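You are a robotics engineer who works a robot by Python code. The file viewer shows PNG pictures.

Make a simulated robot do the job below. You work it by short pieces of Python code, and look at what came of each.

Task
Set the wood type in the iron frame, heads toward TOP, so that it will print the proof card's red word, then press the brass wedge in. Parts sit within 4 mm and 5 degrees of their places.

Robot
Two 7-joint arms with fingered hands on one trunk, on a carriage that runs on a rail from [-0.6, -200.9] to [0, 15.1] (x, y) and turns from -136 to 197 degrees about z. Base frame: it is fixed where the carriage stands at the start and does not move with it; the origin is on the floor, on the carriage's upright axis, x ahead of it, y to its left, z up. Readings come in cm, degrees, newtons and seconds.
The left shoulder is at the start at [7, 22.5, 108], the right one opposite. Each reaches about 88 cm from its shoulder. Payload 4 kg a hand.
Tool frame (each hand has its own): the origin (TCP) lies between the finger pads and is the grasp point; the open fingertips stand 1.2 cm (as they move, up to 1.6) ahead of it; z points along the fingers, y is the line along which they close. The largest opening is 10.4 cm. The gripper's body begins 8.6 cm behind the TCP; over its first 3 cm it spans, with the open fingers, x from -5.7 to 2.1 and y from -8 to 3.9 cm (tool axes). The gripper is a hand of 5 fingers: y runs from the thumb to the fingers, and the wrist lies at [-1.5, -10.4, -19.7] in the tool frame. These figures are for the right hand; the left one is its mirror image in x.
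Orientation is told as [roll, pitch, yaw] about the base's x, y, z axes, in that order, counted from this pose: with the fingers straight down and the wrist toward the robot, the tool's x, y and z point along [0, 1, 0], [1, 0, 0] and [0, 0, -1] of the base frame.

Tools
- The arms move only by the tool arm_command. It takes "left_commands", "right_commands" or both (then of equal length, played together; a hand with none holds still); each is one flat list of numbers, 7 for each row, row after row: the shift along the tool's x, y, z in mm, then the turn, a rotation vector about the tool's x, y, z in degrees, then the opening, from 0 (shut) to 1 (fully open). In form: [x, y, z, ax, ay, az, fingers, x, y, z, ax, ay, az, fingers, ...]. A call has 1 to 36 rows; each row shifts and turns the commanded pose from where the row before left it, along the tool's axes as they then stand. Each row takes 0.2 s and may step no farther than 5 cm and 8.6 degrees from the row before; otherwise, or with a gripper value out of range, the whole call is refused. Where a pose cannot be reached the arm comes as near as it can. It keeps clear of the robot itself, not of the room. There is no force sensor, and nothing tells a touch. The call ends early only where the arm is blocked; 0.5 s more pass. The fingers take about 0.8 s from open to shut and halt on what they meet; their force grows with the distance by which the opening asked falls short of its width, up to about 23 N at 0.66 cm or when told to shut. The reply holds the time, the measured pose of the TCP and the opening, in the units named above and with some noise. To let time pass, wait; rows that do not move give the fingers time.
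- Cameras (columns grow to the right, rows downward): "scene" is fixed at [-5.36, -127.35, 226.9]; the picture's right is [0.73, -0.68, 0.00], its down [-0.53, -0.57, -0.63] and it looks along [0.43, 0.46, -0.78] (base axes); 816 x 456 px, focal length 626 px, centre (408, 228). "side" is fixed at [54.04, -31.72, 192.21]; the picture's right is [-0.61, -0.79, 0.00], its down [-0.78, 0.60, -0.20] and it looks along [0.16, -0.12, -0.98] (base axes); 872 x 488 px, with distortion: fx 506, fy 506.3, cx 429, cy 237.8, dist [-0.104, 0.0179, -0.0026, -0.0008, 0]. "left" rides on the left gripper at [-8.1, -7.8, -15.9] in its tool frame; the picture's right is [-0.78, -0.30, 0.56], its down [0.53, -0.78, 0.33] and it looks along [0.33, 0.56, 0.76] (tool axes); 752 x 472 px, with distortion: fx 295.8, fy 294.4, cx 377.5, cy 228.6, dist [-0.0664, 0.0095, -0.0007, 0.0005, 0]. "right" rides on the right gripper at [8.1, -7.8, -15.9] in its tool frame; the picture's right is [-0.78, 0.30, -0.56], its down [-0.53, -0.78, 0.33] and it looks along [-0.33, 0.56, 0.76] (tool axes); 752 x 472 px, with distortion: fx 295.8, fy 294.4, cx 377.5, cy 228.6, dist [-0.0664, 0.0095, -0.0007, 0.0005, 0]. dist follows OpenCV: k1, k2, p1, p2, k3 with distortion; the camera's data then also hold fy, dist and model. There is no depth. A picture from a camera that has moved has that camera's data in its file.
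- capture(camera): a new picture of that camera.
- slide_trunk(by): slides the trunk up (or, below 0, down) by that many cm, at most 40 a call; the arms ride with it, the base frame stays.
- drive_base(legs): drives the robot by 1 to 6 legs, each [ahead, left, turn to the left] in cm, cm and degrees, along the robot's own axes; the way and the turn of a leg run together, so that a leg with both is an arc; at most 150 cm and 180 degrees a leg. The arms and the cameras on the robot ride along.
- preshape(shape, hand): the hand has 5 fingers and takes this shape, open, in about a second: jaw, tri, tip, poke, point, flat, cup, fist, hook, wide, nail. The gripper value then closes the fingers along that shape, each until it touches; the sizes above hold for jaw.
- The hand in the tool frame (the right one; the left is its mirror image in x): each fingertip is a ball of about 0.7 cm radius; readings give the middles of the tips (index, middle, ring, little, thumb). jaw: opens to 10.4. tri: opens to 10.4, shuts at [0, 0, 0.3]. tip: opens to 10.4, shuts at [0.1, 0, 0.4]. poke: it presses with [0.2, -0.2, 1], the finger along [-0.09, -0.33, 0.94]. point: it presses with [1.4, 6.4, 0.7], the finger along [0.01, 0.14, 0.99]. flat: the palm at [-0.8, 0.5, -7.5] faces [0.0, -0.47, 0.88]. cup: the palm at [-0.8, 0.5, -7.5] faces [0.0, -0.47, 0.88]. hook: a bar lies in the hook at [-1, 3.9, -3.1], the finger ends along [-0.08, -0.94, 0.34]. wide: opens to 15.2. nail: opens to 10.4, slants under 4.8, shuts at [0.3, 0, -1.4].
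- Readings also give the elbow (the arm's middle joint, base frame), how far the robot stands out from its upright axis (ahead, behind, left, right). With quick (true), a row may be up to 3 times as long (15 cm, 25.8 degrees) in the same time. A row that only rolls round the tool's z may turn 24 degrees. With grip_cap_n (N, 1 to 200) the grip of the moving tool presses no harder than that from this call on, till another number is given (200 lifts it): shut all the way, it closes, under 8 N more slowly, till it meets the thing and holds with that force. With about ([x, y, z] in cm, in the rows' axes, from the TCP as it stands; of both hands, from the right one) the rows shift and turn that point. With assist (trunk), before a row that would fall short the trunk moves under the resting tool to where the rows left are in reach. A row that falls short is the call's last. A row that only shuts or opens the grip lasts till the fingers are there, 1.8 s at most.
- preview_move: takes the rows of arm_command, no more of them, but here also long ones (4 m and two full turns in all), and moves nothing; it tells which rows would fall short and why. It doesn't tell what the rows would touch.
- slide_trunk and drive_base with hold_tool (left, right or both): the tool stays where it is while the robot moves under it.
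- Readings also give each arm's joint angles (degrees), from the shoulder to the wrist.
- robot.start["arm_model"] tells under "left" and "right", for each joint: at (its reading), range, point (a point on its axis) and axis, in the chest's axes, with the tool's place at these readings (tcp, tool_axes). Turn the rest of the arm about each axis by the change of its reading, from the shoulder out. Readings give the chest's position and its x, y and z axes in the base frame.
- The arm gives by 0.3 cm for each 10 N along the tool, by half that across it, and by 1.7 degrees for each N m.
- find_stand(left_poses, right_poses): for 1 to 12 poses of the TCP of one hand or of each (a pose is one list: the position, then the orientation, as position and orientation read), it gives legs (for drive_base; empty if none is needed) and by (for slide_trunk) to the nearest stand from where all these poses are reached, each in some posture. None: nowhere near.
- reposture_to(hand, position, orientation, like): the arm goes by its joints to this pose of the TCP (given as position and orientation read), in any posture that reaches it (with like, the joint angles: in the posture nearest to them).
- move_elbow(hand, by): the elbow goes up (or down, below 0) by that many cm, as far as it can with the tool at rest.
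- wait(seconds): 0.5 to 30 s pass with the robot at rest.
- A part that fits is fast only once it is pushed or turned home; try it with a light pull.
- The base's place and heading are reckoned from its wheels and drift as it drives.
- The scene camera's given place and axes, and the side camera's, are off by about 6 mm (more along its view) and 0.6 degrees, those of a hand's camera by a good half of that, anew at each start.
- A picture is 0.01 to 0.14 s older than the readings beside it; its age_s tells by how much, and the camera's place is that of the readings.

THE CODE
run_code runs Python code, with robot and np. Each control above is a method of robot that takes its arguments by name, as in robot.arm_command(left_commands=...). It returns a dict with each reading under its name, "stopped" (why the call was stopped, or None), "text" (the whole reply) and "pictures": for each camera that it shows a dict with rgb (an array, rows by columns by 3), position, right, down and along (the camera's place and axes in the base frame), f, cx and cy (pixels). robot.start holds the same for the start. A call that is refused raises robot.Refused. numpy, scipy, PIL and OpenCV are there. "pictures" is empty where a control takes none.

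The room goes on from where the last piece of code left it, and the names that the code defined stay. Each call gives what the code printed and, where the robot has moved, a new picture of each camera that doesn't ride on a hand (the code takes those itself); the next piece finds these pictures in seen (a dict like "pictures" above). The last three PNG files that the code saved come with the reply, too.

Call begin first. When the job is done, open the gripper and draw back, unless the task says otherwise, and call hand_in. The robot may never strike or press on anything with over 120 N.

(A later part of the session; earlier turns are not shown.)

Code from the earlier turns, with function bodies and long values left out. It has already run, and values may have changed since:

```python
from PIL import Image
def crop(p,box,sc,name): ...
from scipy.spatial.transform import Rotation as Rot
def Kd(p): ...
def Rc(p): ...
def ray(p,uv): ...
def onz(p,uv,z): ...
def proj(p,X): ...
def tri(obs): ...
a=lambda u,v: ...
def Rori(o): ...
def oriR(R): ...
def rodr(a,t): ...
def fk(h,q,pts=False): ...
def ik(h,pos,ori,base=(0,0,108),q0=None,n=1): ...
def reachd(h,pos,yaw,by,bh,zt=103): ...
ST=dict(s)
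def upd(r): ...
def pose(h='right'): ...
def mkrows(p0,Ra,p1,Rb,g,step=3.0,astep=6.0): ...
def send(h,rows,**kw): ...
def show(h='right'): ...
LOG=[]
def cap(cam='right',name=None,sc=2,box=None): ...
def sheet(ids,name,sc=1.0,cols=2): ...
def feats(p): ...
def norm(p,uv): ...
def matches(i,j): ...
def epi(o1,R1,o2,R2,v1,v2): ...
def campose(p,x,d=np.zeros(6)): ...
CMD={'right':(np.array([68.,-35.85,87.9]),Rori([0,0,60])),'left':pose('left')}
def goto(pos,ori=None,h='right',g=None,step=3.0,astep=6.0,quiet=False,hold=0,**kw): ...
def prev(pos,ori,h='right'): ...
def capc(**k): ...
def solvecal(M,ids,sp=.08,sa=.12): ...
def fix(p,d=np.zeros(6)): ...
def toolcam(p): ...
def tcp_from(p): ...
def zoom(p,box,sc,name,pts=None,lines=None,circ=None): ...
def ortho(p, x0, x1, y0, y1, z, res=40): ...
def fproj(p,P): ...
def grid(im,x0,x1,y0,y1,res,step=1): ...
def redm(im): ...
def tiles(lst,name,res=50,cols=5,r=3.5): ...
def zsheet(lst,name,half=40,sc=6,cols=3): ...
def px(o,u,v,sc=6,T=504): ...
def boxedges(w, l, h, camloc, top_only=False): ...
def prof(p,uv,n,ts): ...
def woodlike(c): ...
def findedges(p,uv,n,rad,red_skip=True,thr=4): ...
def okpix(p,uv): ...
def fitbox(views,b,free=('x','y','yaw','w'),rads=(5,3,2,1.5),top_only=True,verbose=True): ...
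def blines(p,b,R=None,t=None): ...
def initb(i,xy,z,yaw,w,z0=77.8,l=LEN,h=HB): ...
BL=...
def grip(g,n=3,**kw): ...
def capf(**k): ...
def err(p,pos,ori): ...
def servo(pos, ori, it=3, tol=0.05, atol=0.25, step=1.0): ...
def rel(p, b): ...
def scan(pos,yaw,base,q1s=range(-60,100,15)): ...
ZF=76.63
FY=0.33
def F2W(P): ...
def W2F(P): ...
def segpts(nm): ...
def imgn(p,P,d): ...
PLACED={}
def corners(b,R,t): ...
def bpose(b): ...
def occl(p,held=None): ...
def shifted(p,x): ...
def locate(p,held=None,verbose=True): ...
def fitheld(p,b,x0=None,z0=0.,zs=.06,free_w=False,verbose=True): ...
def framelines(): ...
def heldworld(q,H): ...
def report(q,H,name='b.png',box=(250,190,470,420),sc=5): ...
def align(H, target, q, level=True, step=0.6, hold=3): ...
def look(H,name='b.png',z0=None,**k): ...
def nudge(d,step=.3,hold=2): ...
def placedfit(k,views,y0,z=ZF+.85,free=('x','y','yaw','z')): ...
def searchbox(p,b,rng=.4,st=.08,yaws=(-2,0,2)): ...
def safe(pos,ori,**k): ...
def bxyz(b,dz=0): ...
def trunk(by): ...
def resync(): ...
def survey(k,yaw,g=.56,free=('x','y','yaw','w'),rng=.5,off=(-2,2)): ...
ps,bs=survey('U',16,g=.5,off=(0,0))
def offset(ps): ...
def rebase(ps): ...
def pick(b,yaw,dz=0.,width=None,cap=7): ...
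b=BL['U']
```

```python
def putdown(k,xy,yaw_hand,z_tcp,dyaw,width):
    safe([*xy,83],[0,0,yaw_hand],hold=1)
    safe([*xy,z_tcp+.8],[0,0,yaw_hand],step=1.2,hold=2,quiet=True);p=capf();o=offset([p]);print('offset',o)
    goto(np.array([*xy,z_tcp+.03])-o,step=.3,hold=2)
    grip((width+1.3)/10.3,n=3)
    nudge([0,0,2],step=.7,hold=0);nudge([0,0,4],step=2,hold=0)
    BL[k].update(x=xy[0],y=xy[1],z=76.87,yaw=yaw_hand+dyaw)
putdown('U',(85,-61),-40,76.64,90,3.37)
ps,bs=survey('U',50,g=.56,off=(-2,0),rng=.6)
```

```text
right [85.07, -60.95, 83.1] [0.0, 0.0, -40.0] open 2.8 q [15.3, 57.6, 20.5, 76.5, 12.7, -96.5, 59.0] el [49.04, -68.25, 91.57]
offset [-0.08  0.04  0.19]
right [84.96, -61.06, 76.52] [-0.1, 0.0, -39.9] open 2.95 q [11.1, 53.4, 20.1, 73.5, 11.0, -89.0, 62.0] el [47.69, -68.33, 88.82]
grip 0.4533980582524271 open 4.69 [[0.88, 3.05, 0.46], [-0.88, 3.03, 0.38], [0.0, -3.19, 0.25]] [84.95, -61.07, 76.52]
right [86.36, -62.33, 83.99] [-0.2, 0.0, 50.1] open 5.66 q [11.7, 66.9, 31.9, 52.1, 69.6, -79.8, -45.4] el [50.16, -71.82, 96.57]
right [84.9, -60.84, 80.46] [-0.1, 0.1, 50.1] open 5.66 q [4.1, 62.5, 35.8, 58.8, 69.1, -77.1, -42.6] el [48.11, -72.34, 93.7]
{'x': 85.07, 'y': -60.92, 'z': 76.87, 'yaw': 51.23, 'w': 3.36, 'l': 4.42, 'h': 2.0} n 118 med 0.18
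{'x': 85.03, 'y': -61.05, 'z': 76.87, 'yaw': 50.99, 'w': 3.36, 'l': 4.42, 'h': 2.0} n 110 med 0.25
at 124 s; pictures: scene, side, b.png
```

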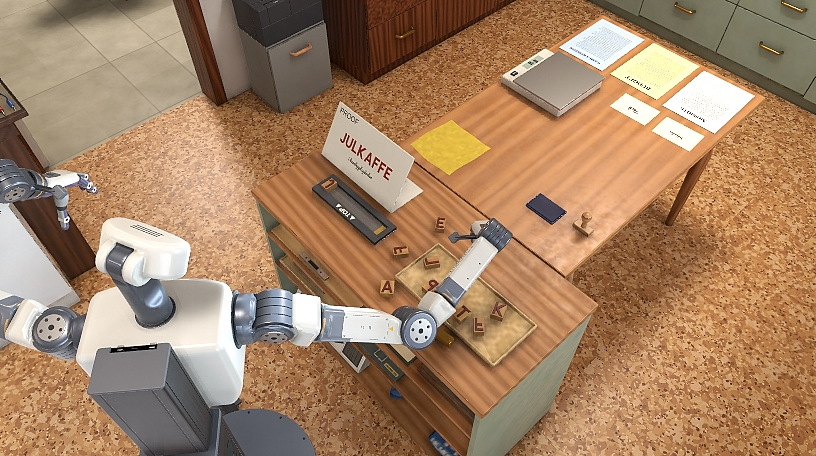

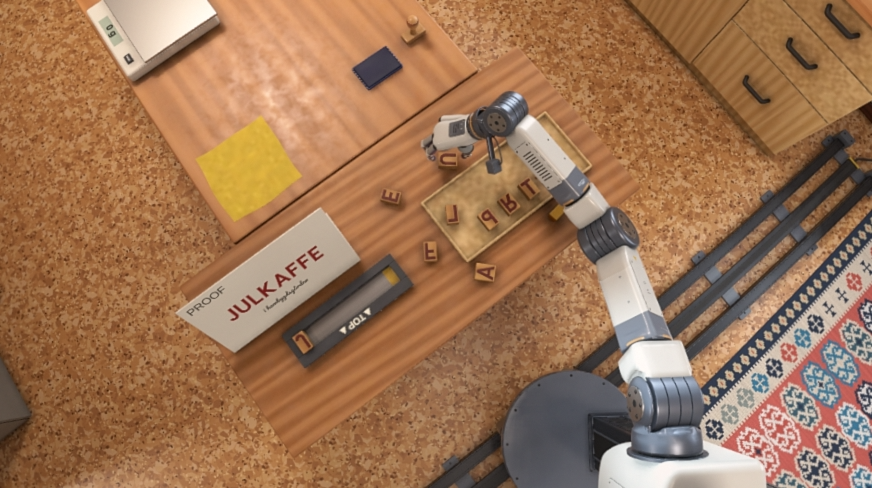

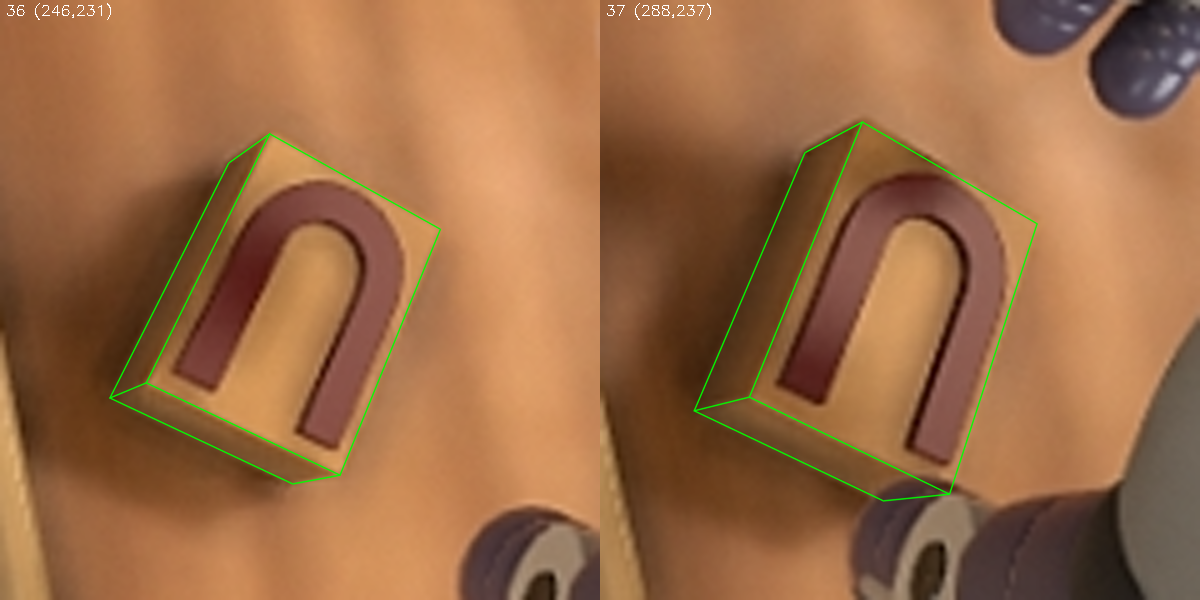

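```python
b=BL['U'];rebase(ps)
pa,pb,pc=pick(b,b['yaw'],dz=-.03)
z0=-(b['z']-(pa['t'][2]+pa['tcp'][0][2])/2);print('z0',z0)
H=fitheld(pc,b,z0=z0);H['z0']=z0
def toframe(y):
    safe([73,-50,85],[0,0,20])
    q=ST['right_joint angles']
    if q[0]<-5:
        upd(robot.move_elbow(hand='right',by=-6));show();resync()
    P=F2W([0,y,0])
    safe([70,(P[1]-50)/2,84],[0,0,8])
    safe([P[0],P[1],81.5],[0,0,FY],quiet=True)
    safe([P[0],P[1],80.2],[0,0,FY],hold=3)
def nexty(prevk,k): 
    pb_=PLACED[prevk];return W2F(bxyz(pb_))[1]-pb_['w']/2-BL[k]['w']/2
yt=nexty('J','U');print(yt)
toframe(yt-.3)
H,q=look(H)
```

```text
rebase [-0.15  0.05  0.12] [-0.02  0.    0.02]
at grasp [ 0.   -0.09 -0.09] [ 0.13 -0.12 -0.16]
grip 0.44854368932038835 open 4.6 [[0.92, 2.96, 0.36], [-0.88, 3.02, 0.4], [0.02, -3.15, 0.36]] [85.19, -61.12, 76.74]
grip 0.0 open 4.02 [[0.86, 2.69, 0.39], [-0.93, 2.69, 0.39], [0.08, -2.96, 0.28]] [85.19, -61.12, 76.74]
opening 3.95
z0 -0.12311193899925854
held [ 0.12 -0.06 -0.11  0.08  0.34  0.  ] n 107 med 0.25
9.235774010620755
right [73.04, -50.14, 85.08] [0.0, -0.2, 19.9] open 3.95 q [-6.3, 51.1, 37.8, 108.5, 40.9, -89.9, 19.9] el [43.37, -72.66, 87.65]
right [73.0, -50.09, 85.1] [0.0, 0.1, 20.1] open 3.95 q [11.0, 36.1, 41.2, 108.2, 25.6, -101.4, 2.4] el [42.79, -63.37, 81.94]
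resync diff [ 0.   -0.09  0.1 ]
right [70.08, -31.05, 84.28] [0.1, 0.0, 8.3] open 3.98 q [29.4, 25.4, 9.1, 103.8, 0.5, -104.8, 28.6] el [43.88, -51.47, 82.4]
right [70.69, -11.97, 80.21] [0.2, 0.2, 0.3] open 4.05 q [50.3, 9.9, -6.6, 65.9, -16.4, -91.5, 47.6] el [43.13, -37.48, 87.68]
held [ 0.18 -0.07 -0.19 -0.59  0.24  0.38] n 101 med 0.13
locate [ 0.22 -0.03  0.01 -0.01 -0.01  0.06] n 79 med 0.11 tcp [ 70.76 -11.95  80.26] [0.32 0.21 0.31]
block top(F) [-0.13  9.12  3.82] bottom(F) [-0.11  9.14  1.82] ori [ 0.56 -0.38 -0.4 ]
at 138 s; pictures: scene, side, a.png, b.png
```

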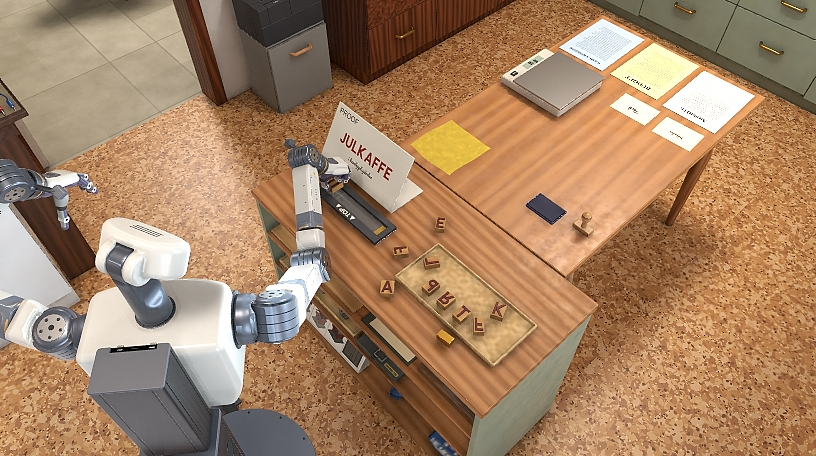

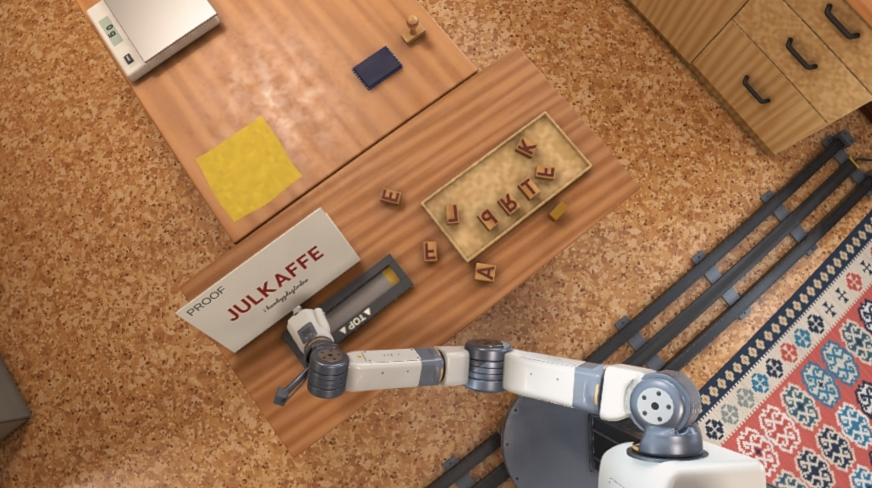

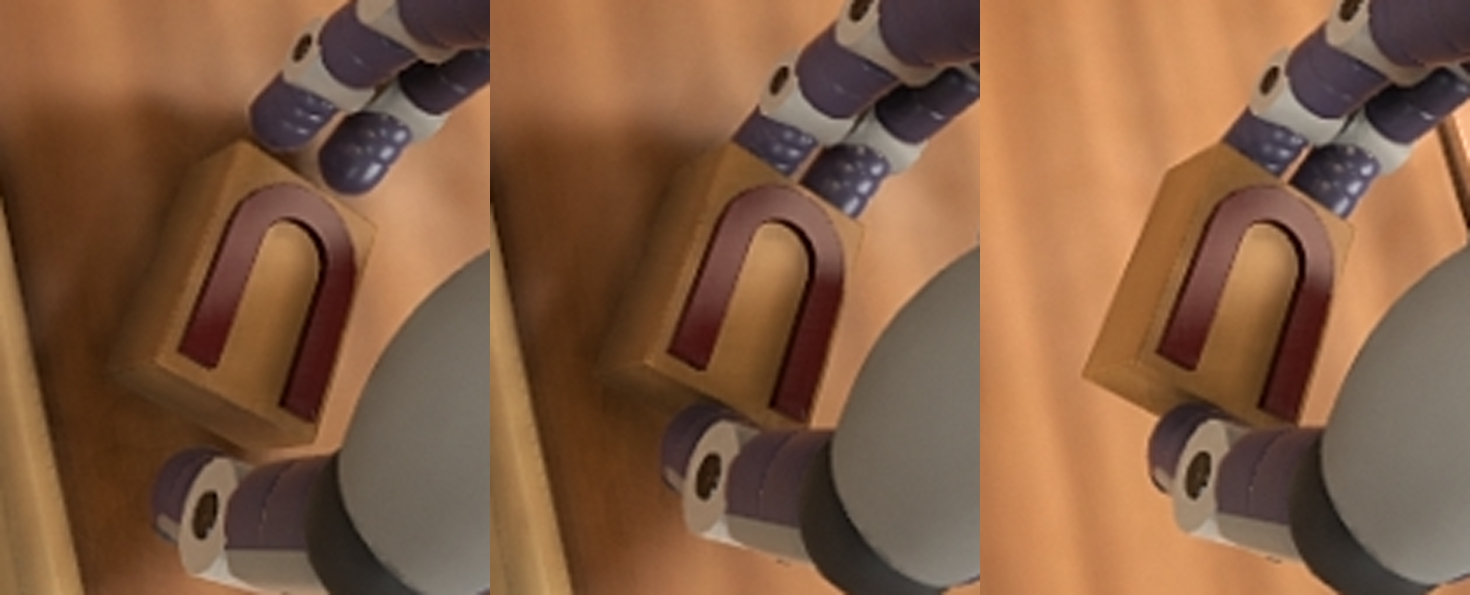

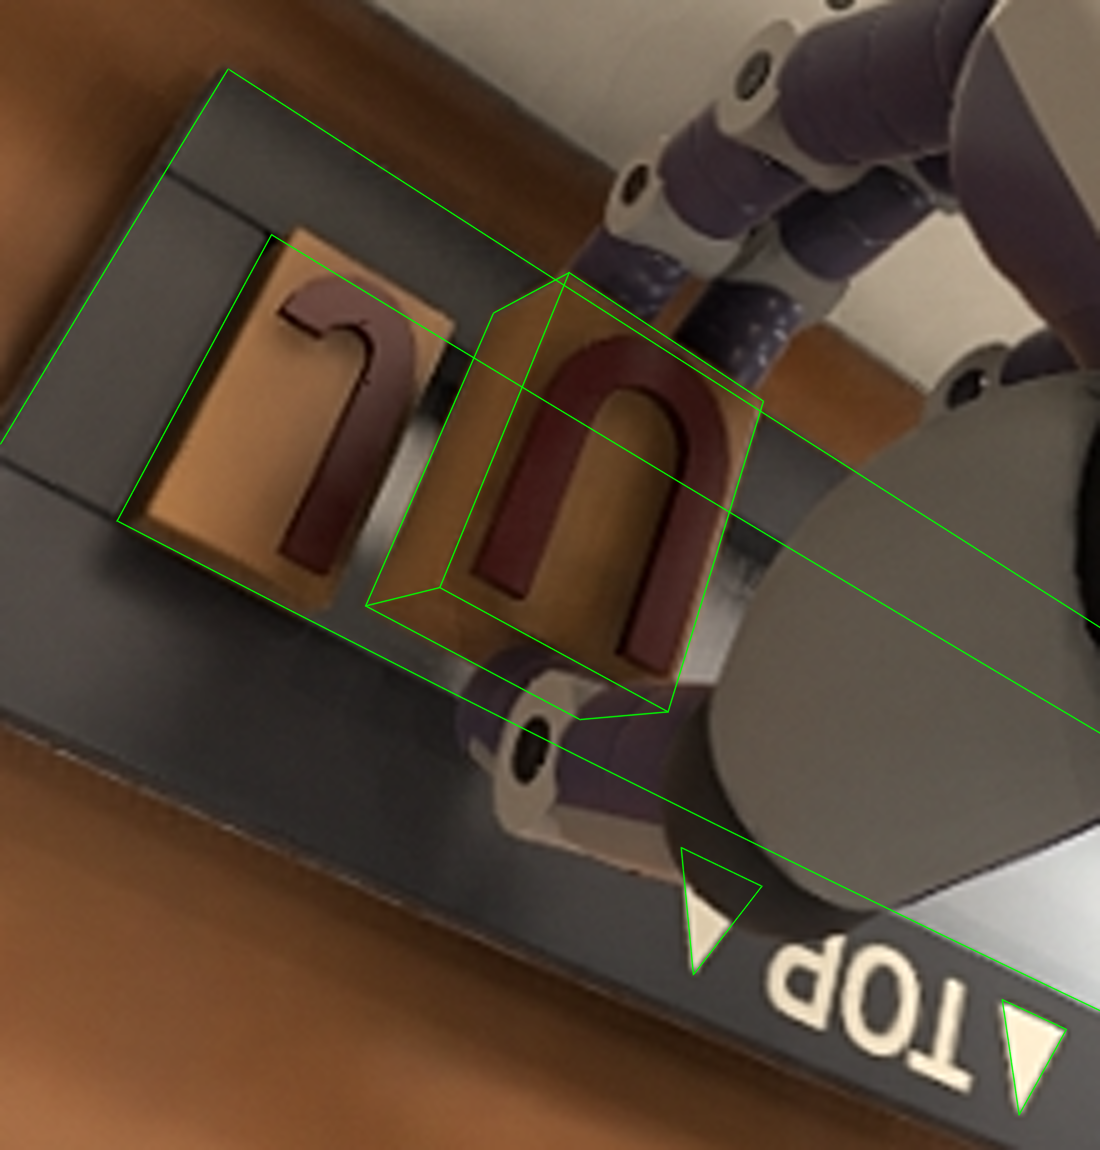

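```python
print('bench edge',[onz(LOG[0],uv,74.87) for uv in[(5,382),(200,456)]])
def look2(H,name=None,lines=True):
    p=capf();q=locate(p,H);report(q,H,name);return q
def lower(H,q,y):
    align(H,[0,y,1.2],q);q=look2(H)
    align(H,[0,y,.3],q,level=False);q=look2(H)
    R,t,bot=heldworld(q,H);e=W2F(bot)-[0,y,.3]
    if abs(e[0])>.035 or abs(e[1])>.1:
        nudge([-e[0],-e[1],0]);q=look2(H)
    report(q,H);fitheld(q,H['b'],x0=H['x'],z0=H['z0']);return q
q=lower(H,q,yt-.28)
```

```text
bench edge [array([ 51.35, -12.18,  74.87]), array([ 50.87, -26.02,  74.87])]
locate [ 0.01 -0.02 -0.05  0.03 -0.02  0.  ] n 75 med 0.09 tcp [ 70.96 -12.13  79.58] [-0.15  0.62  0.73]
block top(F) [0.07 8.93 3.14] bottom(F) [0.07 8.93 1.14] ori [0.08 0.03 0.03]
locate [ 0.05 -0.11 -0.04  0.02 -0.01  0.  ] n 69 med 0.1 tcp [ 70.92 -11.99  78.77] [-0.01  0.59  0.8 ]
block top(F) [0.03 9.07 2.33] bottom(F) [0.03 9.08 0.33] ori [0.22 0.   0.1 ]
locate [ 0.07 -0.12 -0.05  0.03 -0.    0.08] n 70 med 0.13 tcp [ 70.88 -12.22  78.76] [-0.09  0.47  0.75]
block top(F) [-0.02  8.84  2.32] bottom(F) [-0.01  8.85  0.32] ori [ 0.15 -0.11  0.04]
block top(F) [-0.02  8.84  2.32] bottom(F) [-0.01  8.85  0.32] ori [ 0.15 -0.11  0.04]
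held [ 0.14 -0.08 -0.21 -0.19  0.78 -0.32] n 100 med 0.21
at 141 s; pictures: scene, side, b.png
```

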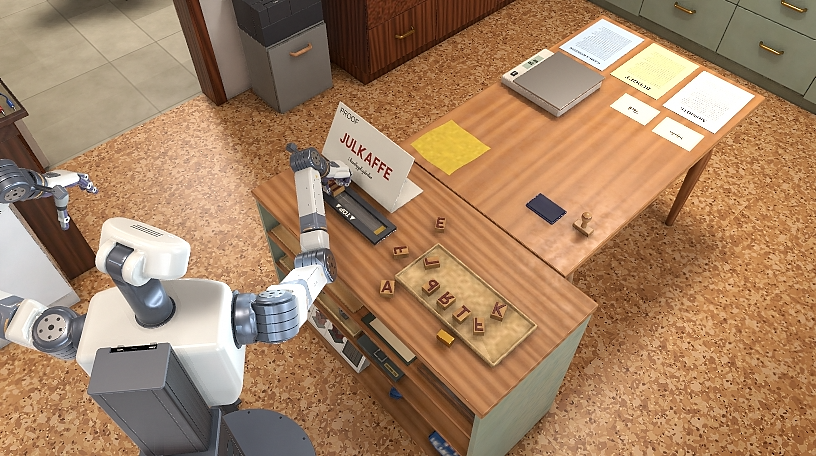

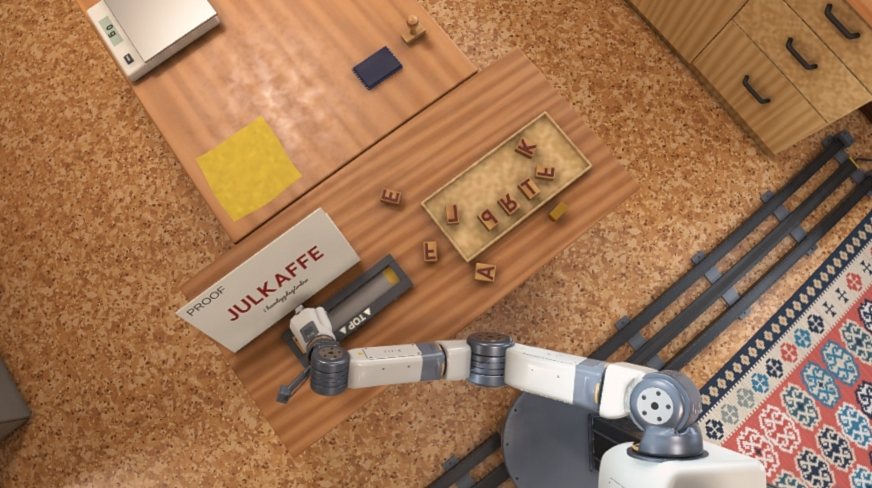

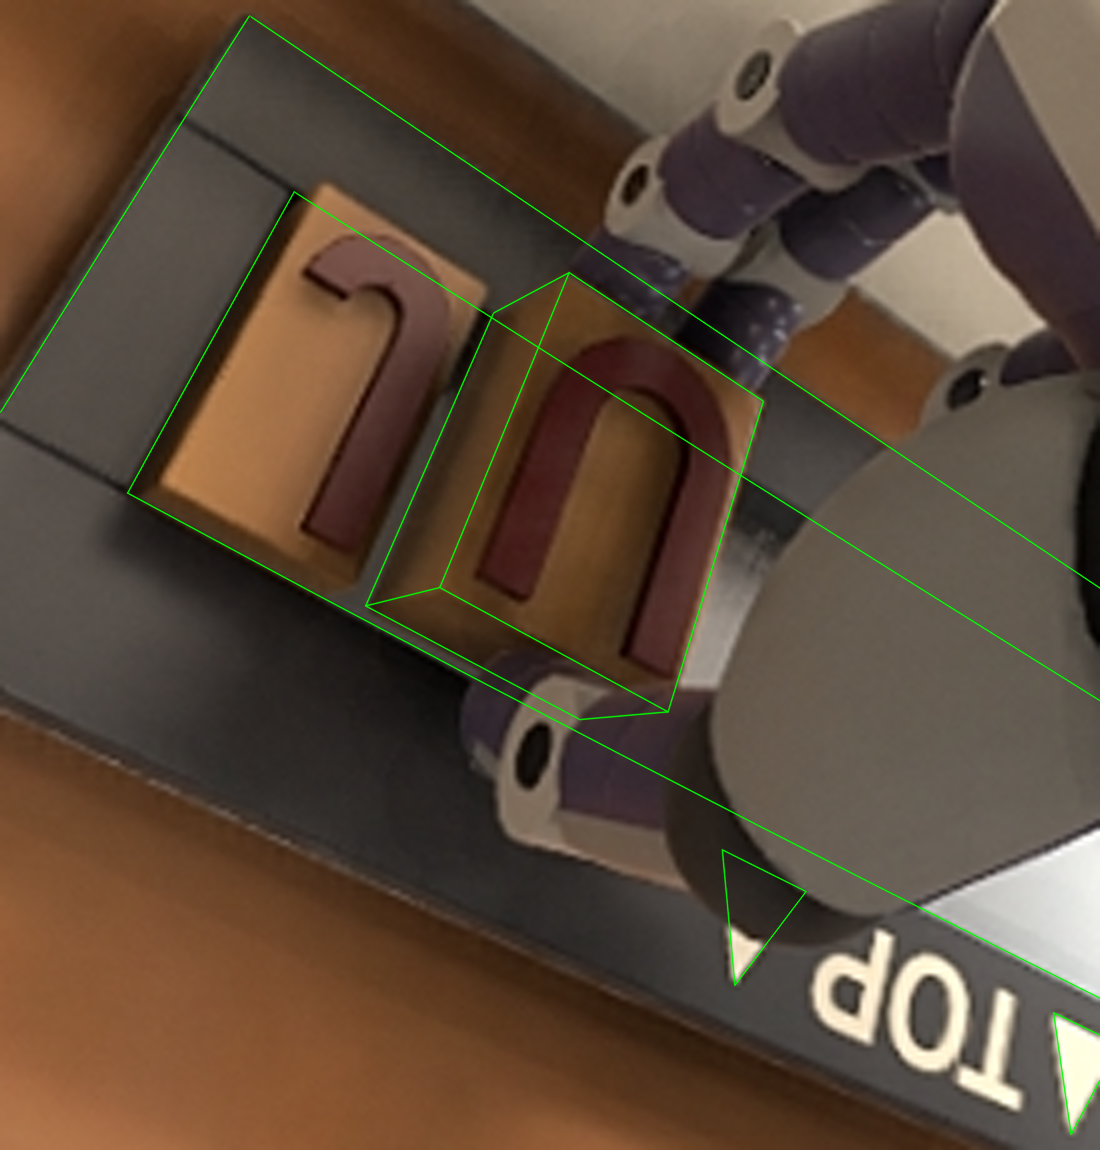

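```python
def insert(H,q,yt):
    dz=(ZF+1.24)-q['t'][2]
    nudge([0,0,dz+.15]);q=look2(H)
    R,t,bot=heldworld(q,H);e=W2F(bot)
    if q['t'][2]>ZF+1.62: raise RuntimeError('did not enter')
    nudge([-e[0]*.5,yt-e[1],(ZF+1.24)-q['t'][2]],step=.15);q=look2(H,'a.png');return q
def release():
    grip(.5,n=3);nudge([0,0,3],step=.8,hold=1)
def inspect(k,y0,others=()):
    c=CMD['right'][0]
    safe([69,c[1]-3,84],[0,0,0],hold=2,quiet=True);p=capf()
    safe([72,c[1]-9,85],[0,0,15],hold=2,quiet=True);p2=capf()
    qs,b=placedfit(k,[p,p2],y0)
    for o in others:
        PLACED[o]=fitbox(qs,PLACED[o],free=('x','y','yaw'),rads=(3,2,1.5),verbose=False);print(o,W2F(bxyz(PLACED[o])),round(PLACED[o]['yaw']-FY,2))
    im=ortho(qs[1],66.5,75.5,-37,-5,ZF+.82,45);Image.fromarray(im).save('c.png')
    zsheet([(q,bxyz(b),[l for bb in PLACED.values() for l in toplines(bb) if np.abs(fproj(q,l)).max()<900]) for q in qs],'b.png',half=85,sc=4,cols=2)
    return qs
def toplines(b):
    R,t=bpose(b);return [np.array([A,B])@R.T+t for n,A,B in boxedges(b['w'],b['l'],b['h'],np.zeros(3),True)]
q=insert(H,q,yt+.04)
release()
qs=inspect('U',yt,['J'])
```

```text
locate [-0.04  0.01 -0.11  0.04 -0.01 -0.04] n 60 med 0.12 tcp [ 70.89 -12.25  78.03] [-0.09  0.44  0.72]
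block top(F) [-0.01  8.81  1.59] bottom(F) [-0.    8.81 -0.41] ori [ 0.15 -0.15  0.02]
locate [ 0.02 -0.1  -0.13  0.02 -0.01  0.02] n 59 med 0.11 tcp [ 70.89 -11.81  77.96] [-0.18  0.27  0.65]
block top(F) [-0.    9.25  1.52] bottom(F) [ 0.01  9.25 -0.48] ori [ 0.05 -0.31 -0.06]
grip 0.5 open 5.19 [[1.09, 3.39, 0.35], [-0.97, 3.19, 0.34], [-0.01, -3.39, 0.36]] [70.73, -11.67, 78.01]
locate [-0.03 -0.06  0.01 -0.03  0.01  0.01] n 94 med 0.1 tcp [ 69.03 -14.62  84.05] [0.02 0.33 0.02]
locate [ 0.06 -0.02 -0.06 -0.02 -0.03 -0.02] n 221 med 0.1 tcp [ 72.06 -20.72  85.06] [ 0.07  0.05 15.23]
{'x': 70.77, 'y': -11.71, 'z': 77.49, 'yaw': 0.33, 'w': 3.36, 'l': 4.42, 'h': 2.0} n 124 med 0.16
U in frame [-0.04  9.17  0.86] -0.0
J [-0.02 12.32  0.82] 0.04
at 149 s; pictures: scene, side, a.png, c.png, b.png
```

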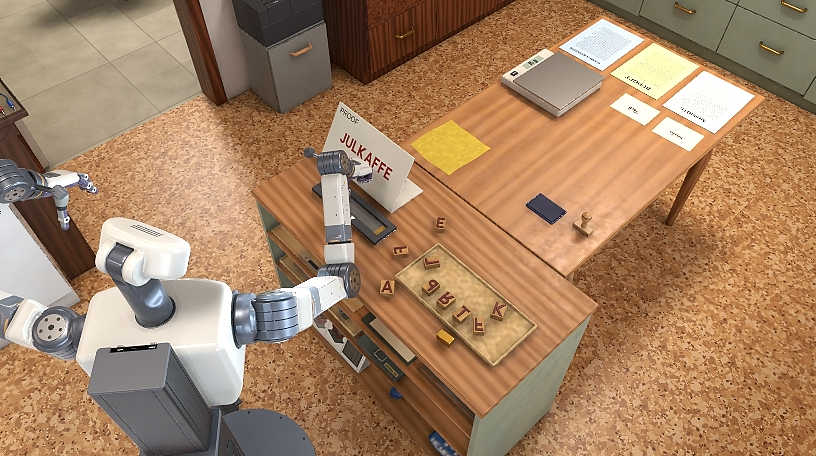

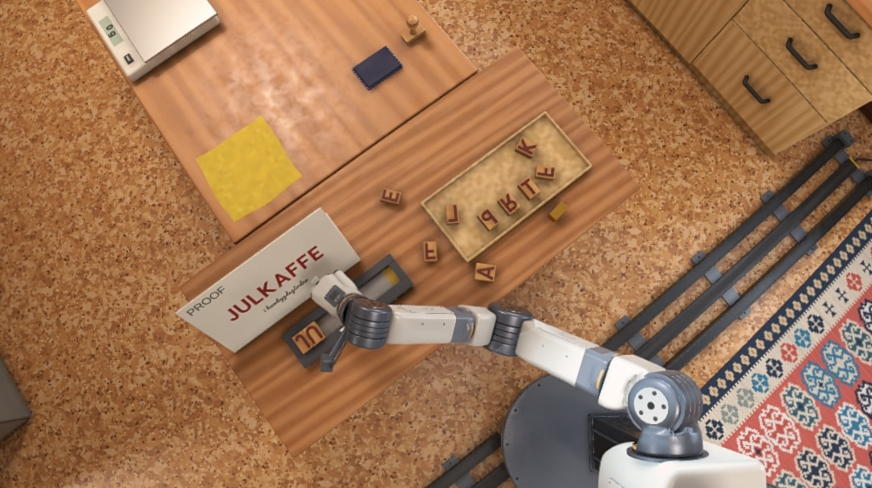

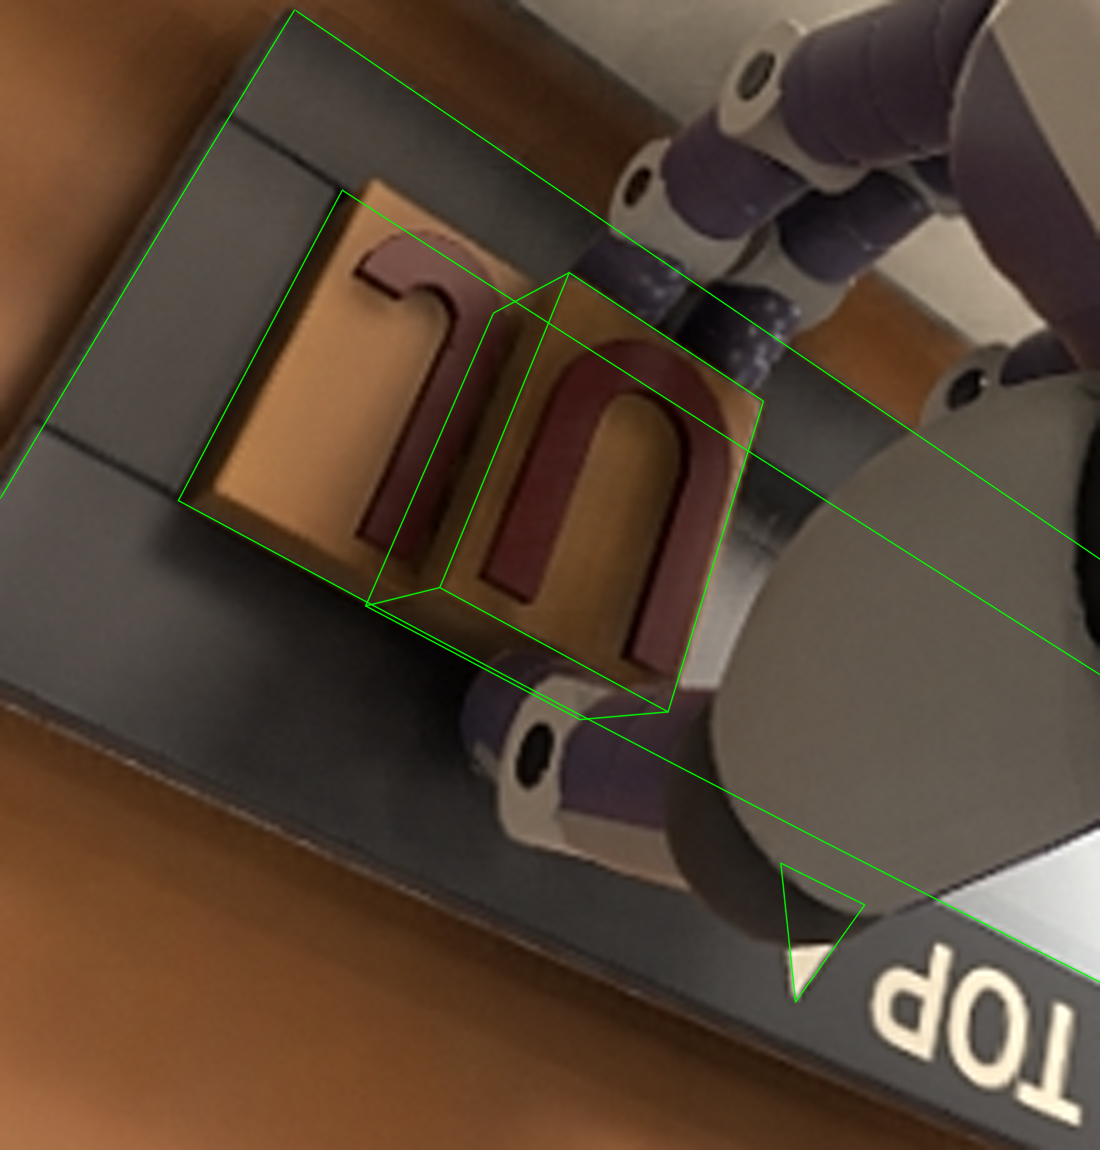

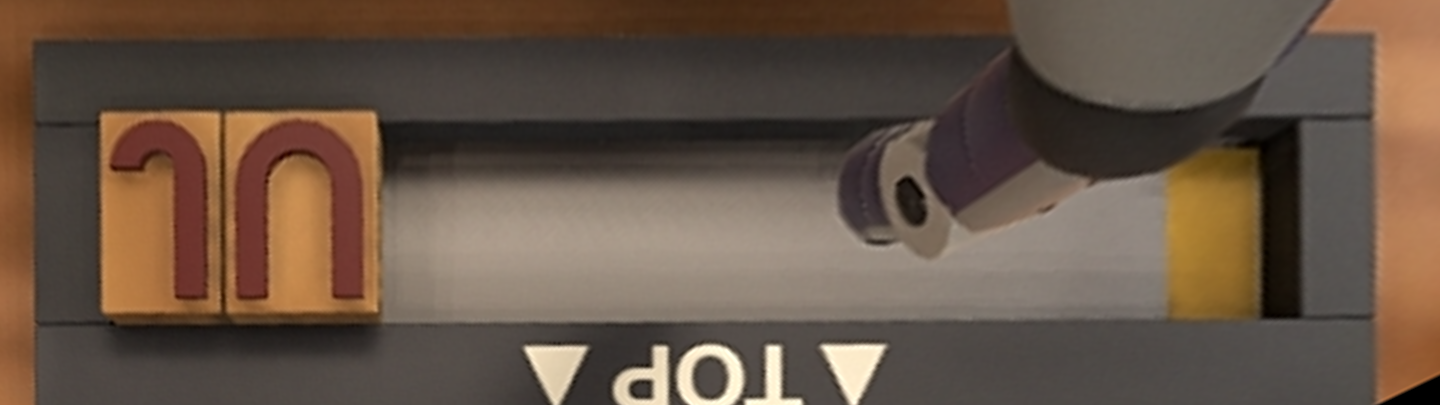

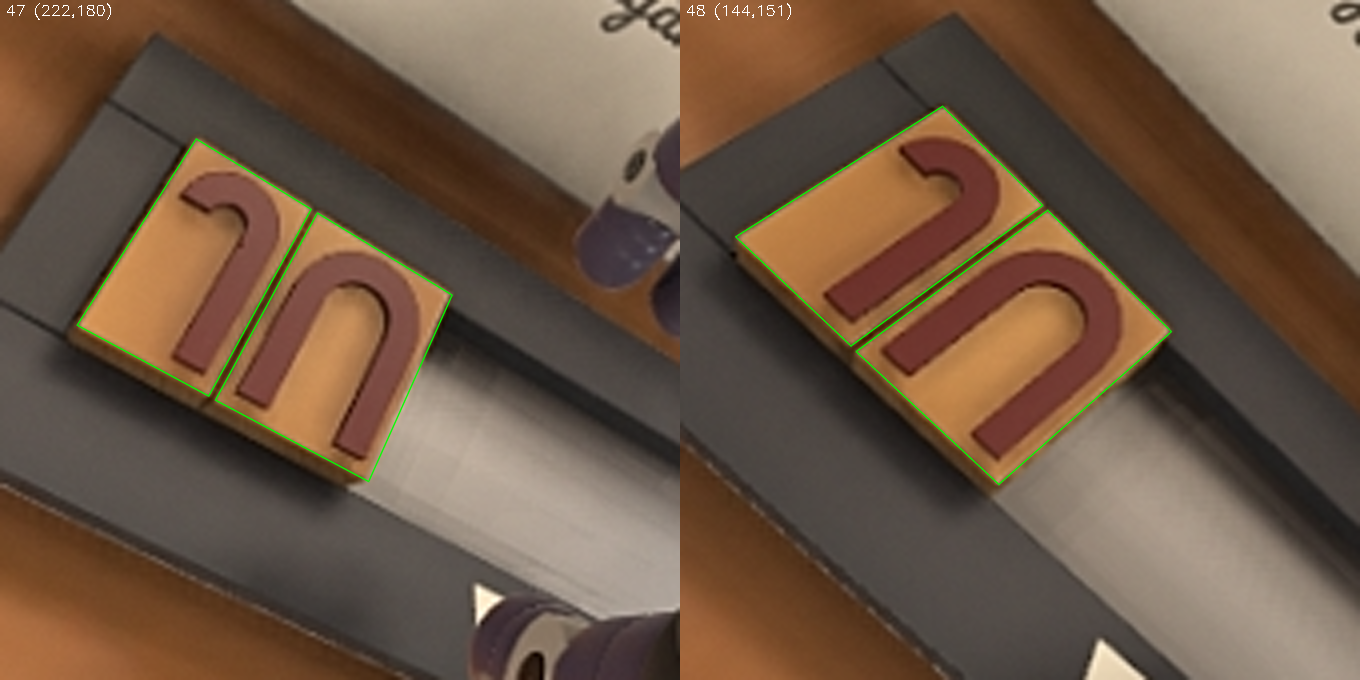

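```python
safe([72,-45,86],[0,0,30],g=.56)
b=BL['L'];b.update(l=4.42,z=77.5)
safe([74,-53.4,85],[0,0,75])
print(prev([73.8,-53.4,84],[0,0,148]),'|',prev([73.8,-53.4,77.4],[0,0,148]))
p=capf(name='a.png')
```

```text
right [72.18, -45.08, 85.83] [0.0, -0.1, 29.8] open 5.71 q [12.7, 38.8, 33.9, 107.8, 32.0, -99.9, 2.7] el [44.05, -63.51, 83.27]
right [74.12, -53.42, 85.05] [0.2, -0.1, 75.5] open 5.71 q [5.2, 52.4, 44.4, 84.0, 69.0, -101.0, -47.5] el [46.01, -70.17, 88.49]
every row is in reach | every row is in reach
at 154 s; pictures: scene, side, a.png
```

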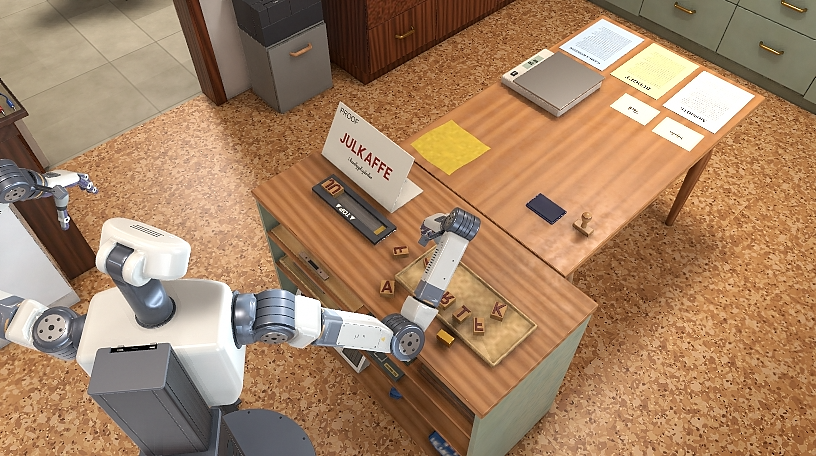

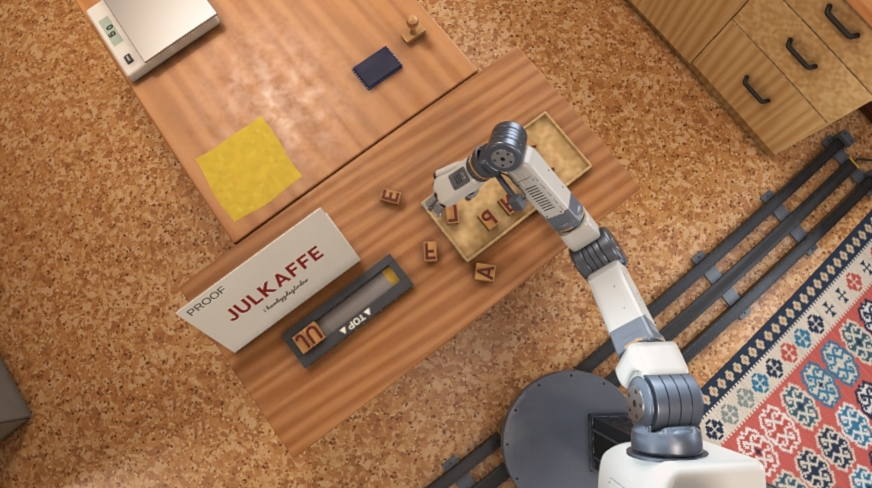

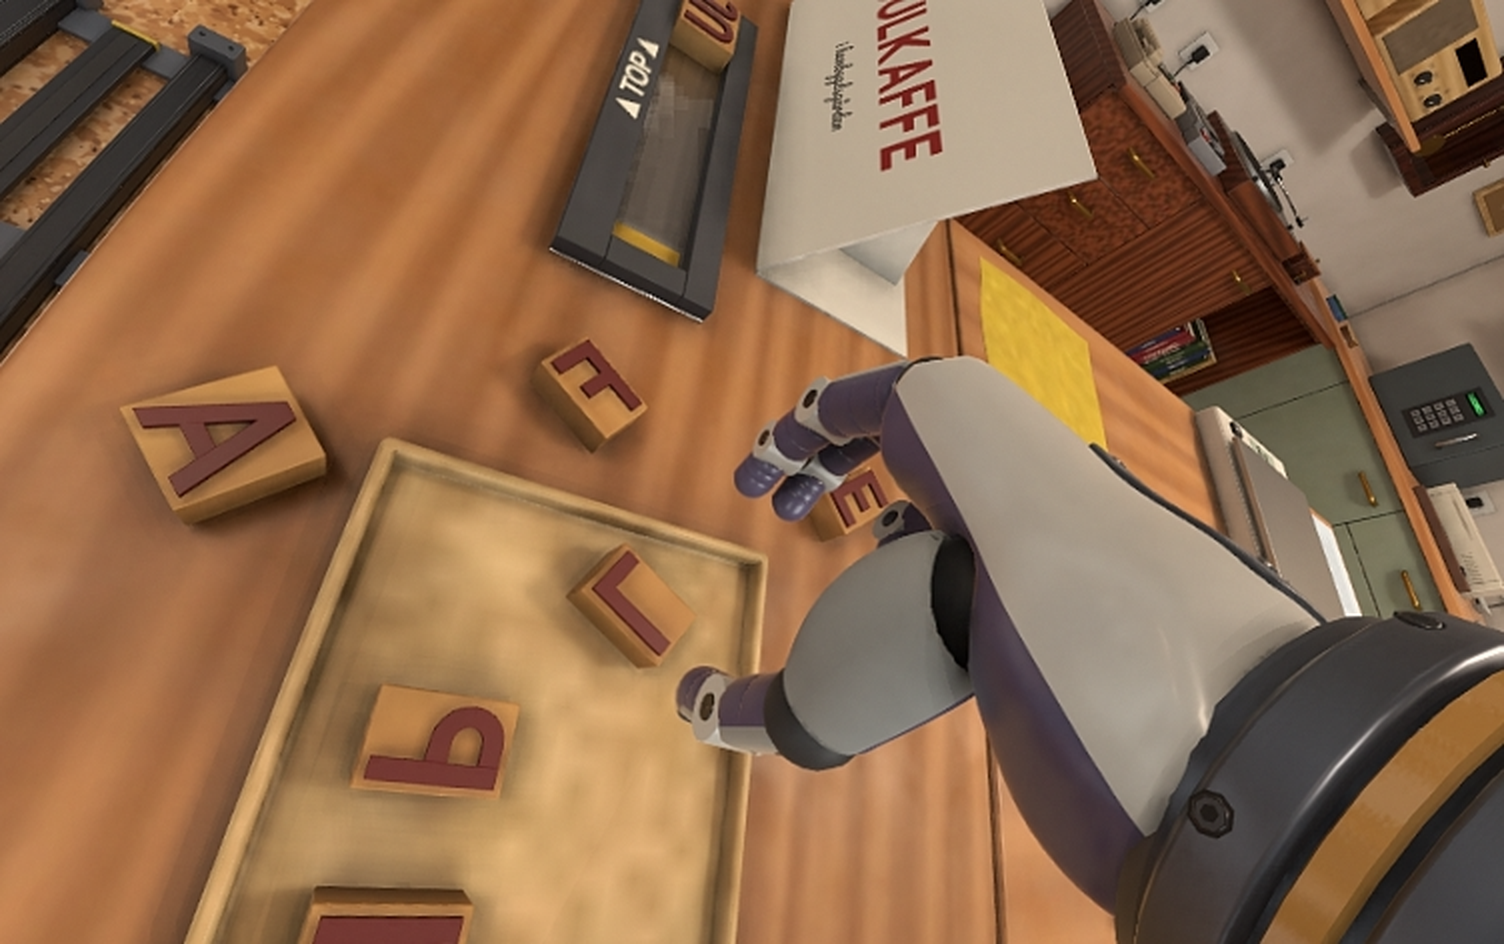

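```python
p0=p
safe([73.8,-53.4,85],[0,0,148])
ps,bs=survey('L',148,off=(-1.5,0))
c=fitbox([p0]+ps+[LOG[12],LOG[11]],BL['L'],free=('x','y','yaw','w','z','l'),rads=(3,2,1.5))
```

```text
right [73.81, -53.46, 85.0] [-0.1, -0.1, 148.2] open 5.71 q [48.6, 73.1, -32.7, 49.0, 103.0, -115.4, -117.3] el [52.91, -67.94, 102.55]
right [74.72, -52.16, 84.59] [-0.1, -0.1, 148.1] open 5.71 q [53.5, 70.1, -35.6, 44.9, 100.1, -115.7, -118.4] el [53.79, -66.1, 102.02]
right [73.86, -53.65, 81.02] [-0.1, -0.1, 148.1] open 5.72 q [44.8, 72.1, -35.3, 47.0, 104.5, -110.4, -121.3] el [52.72, -67.73, 101.69]
{'x': 73.82, 'y': -53.4, 'z': 77.5, 'yaw': 147.99, 'w': 2.77, 'l': 4.42, 'h': 2.0} n 108 med 0.18
{'x': 73.85, 'y': -53.38, 'z': 77.5, 'yaw': 148.25, 'w': 2.79, 'l': 4.42, 'h': 2.0} n 110 med 0.21
{'x': 73.81, 'y': -53.41, 'z': 77.34, 'yaw': 148.77, 'w': 2.84, 'l': 4.45, 'h': 2.0} n 279 med 0.41
at 159 s; pictures: scene, side, b.png
```

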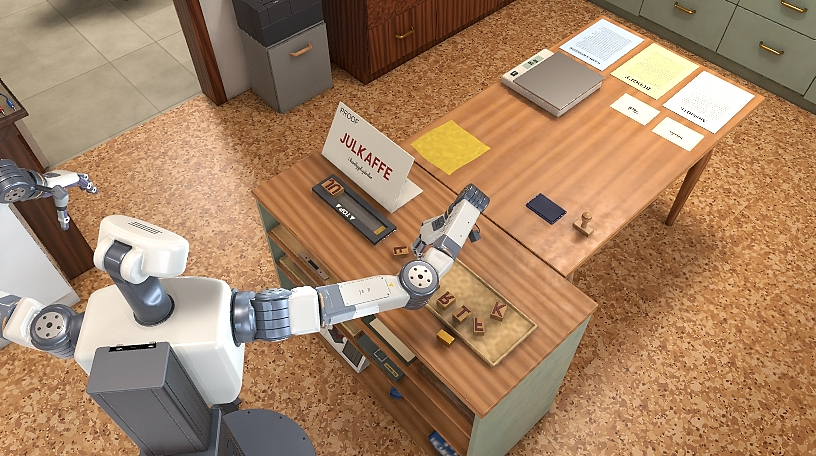

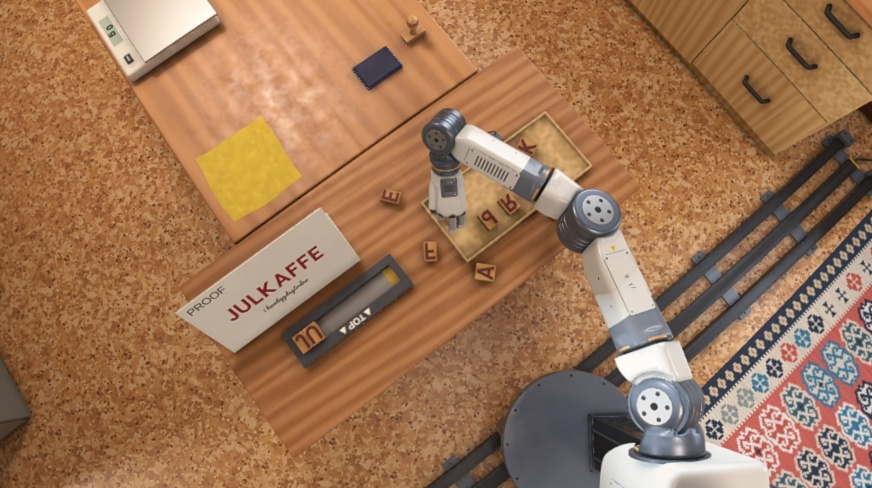

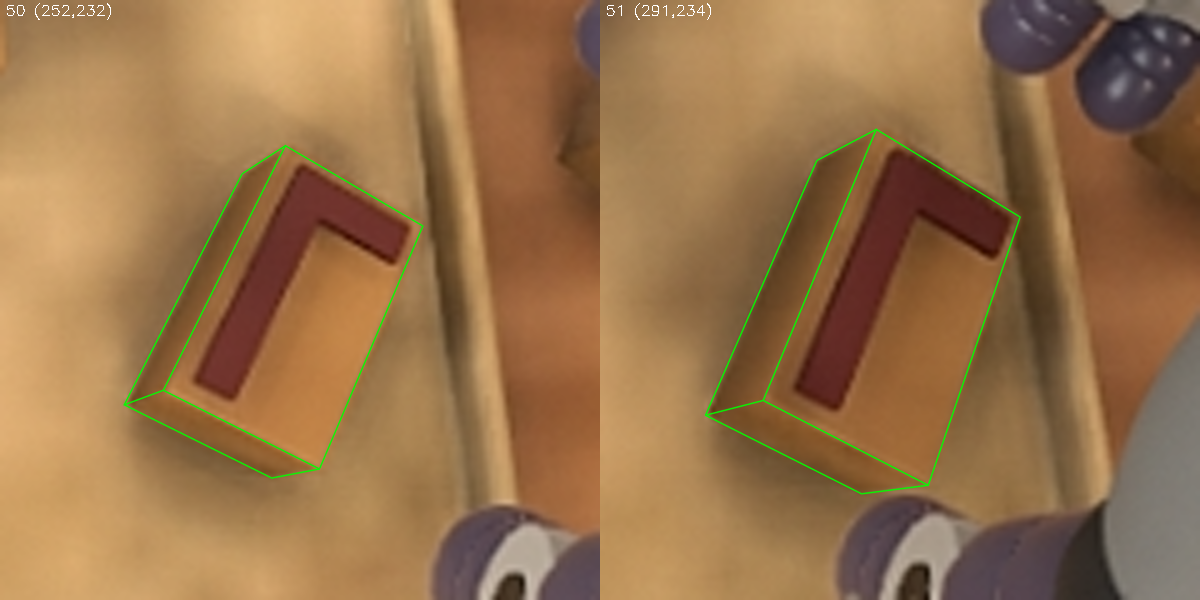

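```python
c=fitbox(ps+[LOG[12],LOG[11],LOG[10],LOG[9]],BL['L'],free=('x','y','yaw','w','z','l'),rads=(2,1.5))
b=BL['L'];b['z']=77.42;b['x']=73.82;b['y']=-53.39;b['w']=2.8
rebase(ps)
def grab(k,dz=-.02):
    b=BL[k];pa,pb,pc=pick(b,b['yaw'],dz=dz)
    z0=-(b['z']-(pa['t'][2]+pa['tcp'][0][2])/2);print('z0',z0)
    H=fitheld(pc,b,z0=z0);H['z0']=z0;return H
H=grab('L')
```

```text
{'x': 73.77, 'y': -53.45, 'z': 77.39, 'yaw': 148.32, 'w': 2.79, 'l': 4.47, 'h': 2.0} n 316 med 0.36
rebase [ 0.14 -0.16  0.03] [0.09 0.09 0.04]
at grasp [0.13 0.08 0.15] [ 0.04  0.13 -0.05]
grip 0.44854368932038835 open 4.69 [[0.91, 3.12, 0.53], [-0.89, 3.08, 0.43], [-0.02, -3.25, 0.28]] [73.86, -53.24, 77.39]
grip 0.0 open 3.97 [[0.89, 2.61, 0.39], [-0.86, 2.7, 0.42], [-0.01, -2.87, 0.31]] [73.86, -53.25, 77.38]
opening 3.97
z0 0.04951374726952906
held [ 0.   -0.11  0.05 -0.22  1.91 -1.54] n 93 med 0.18
at 166 s; pictures: scene, side, a.png
```

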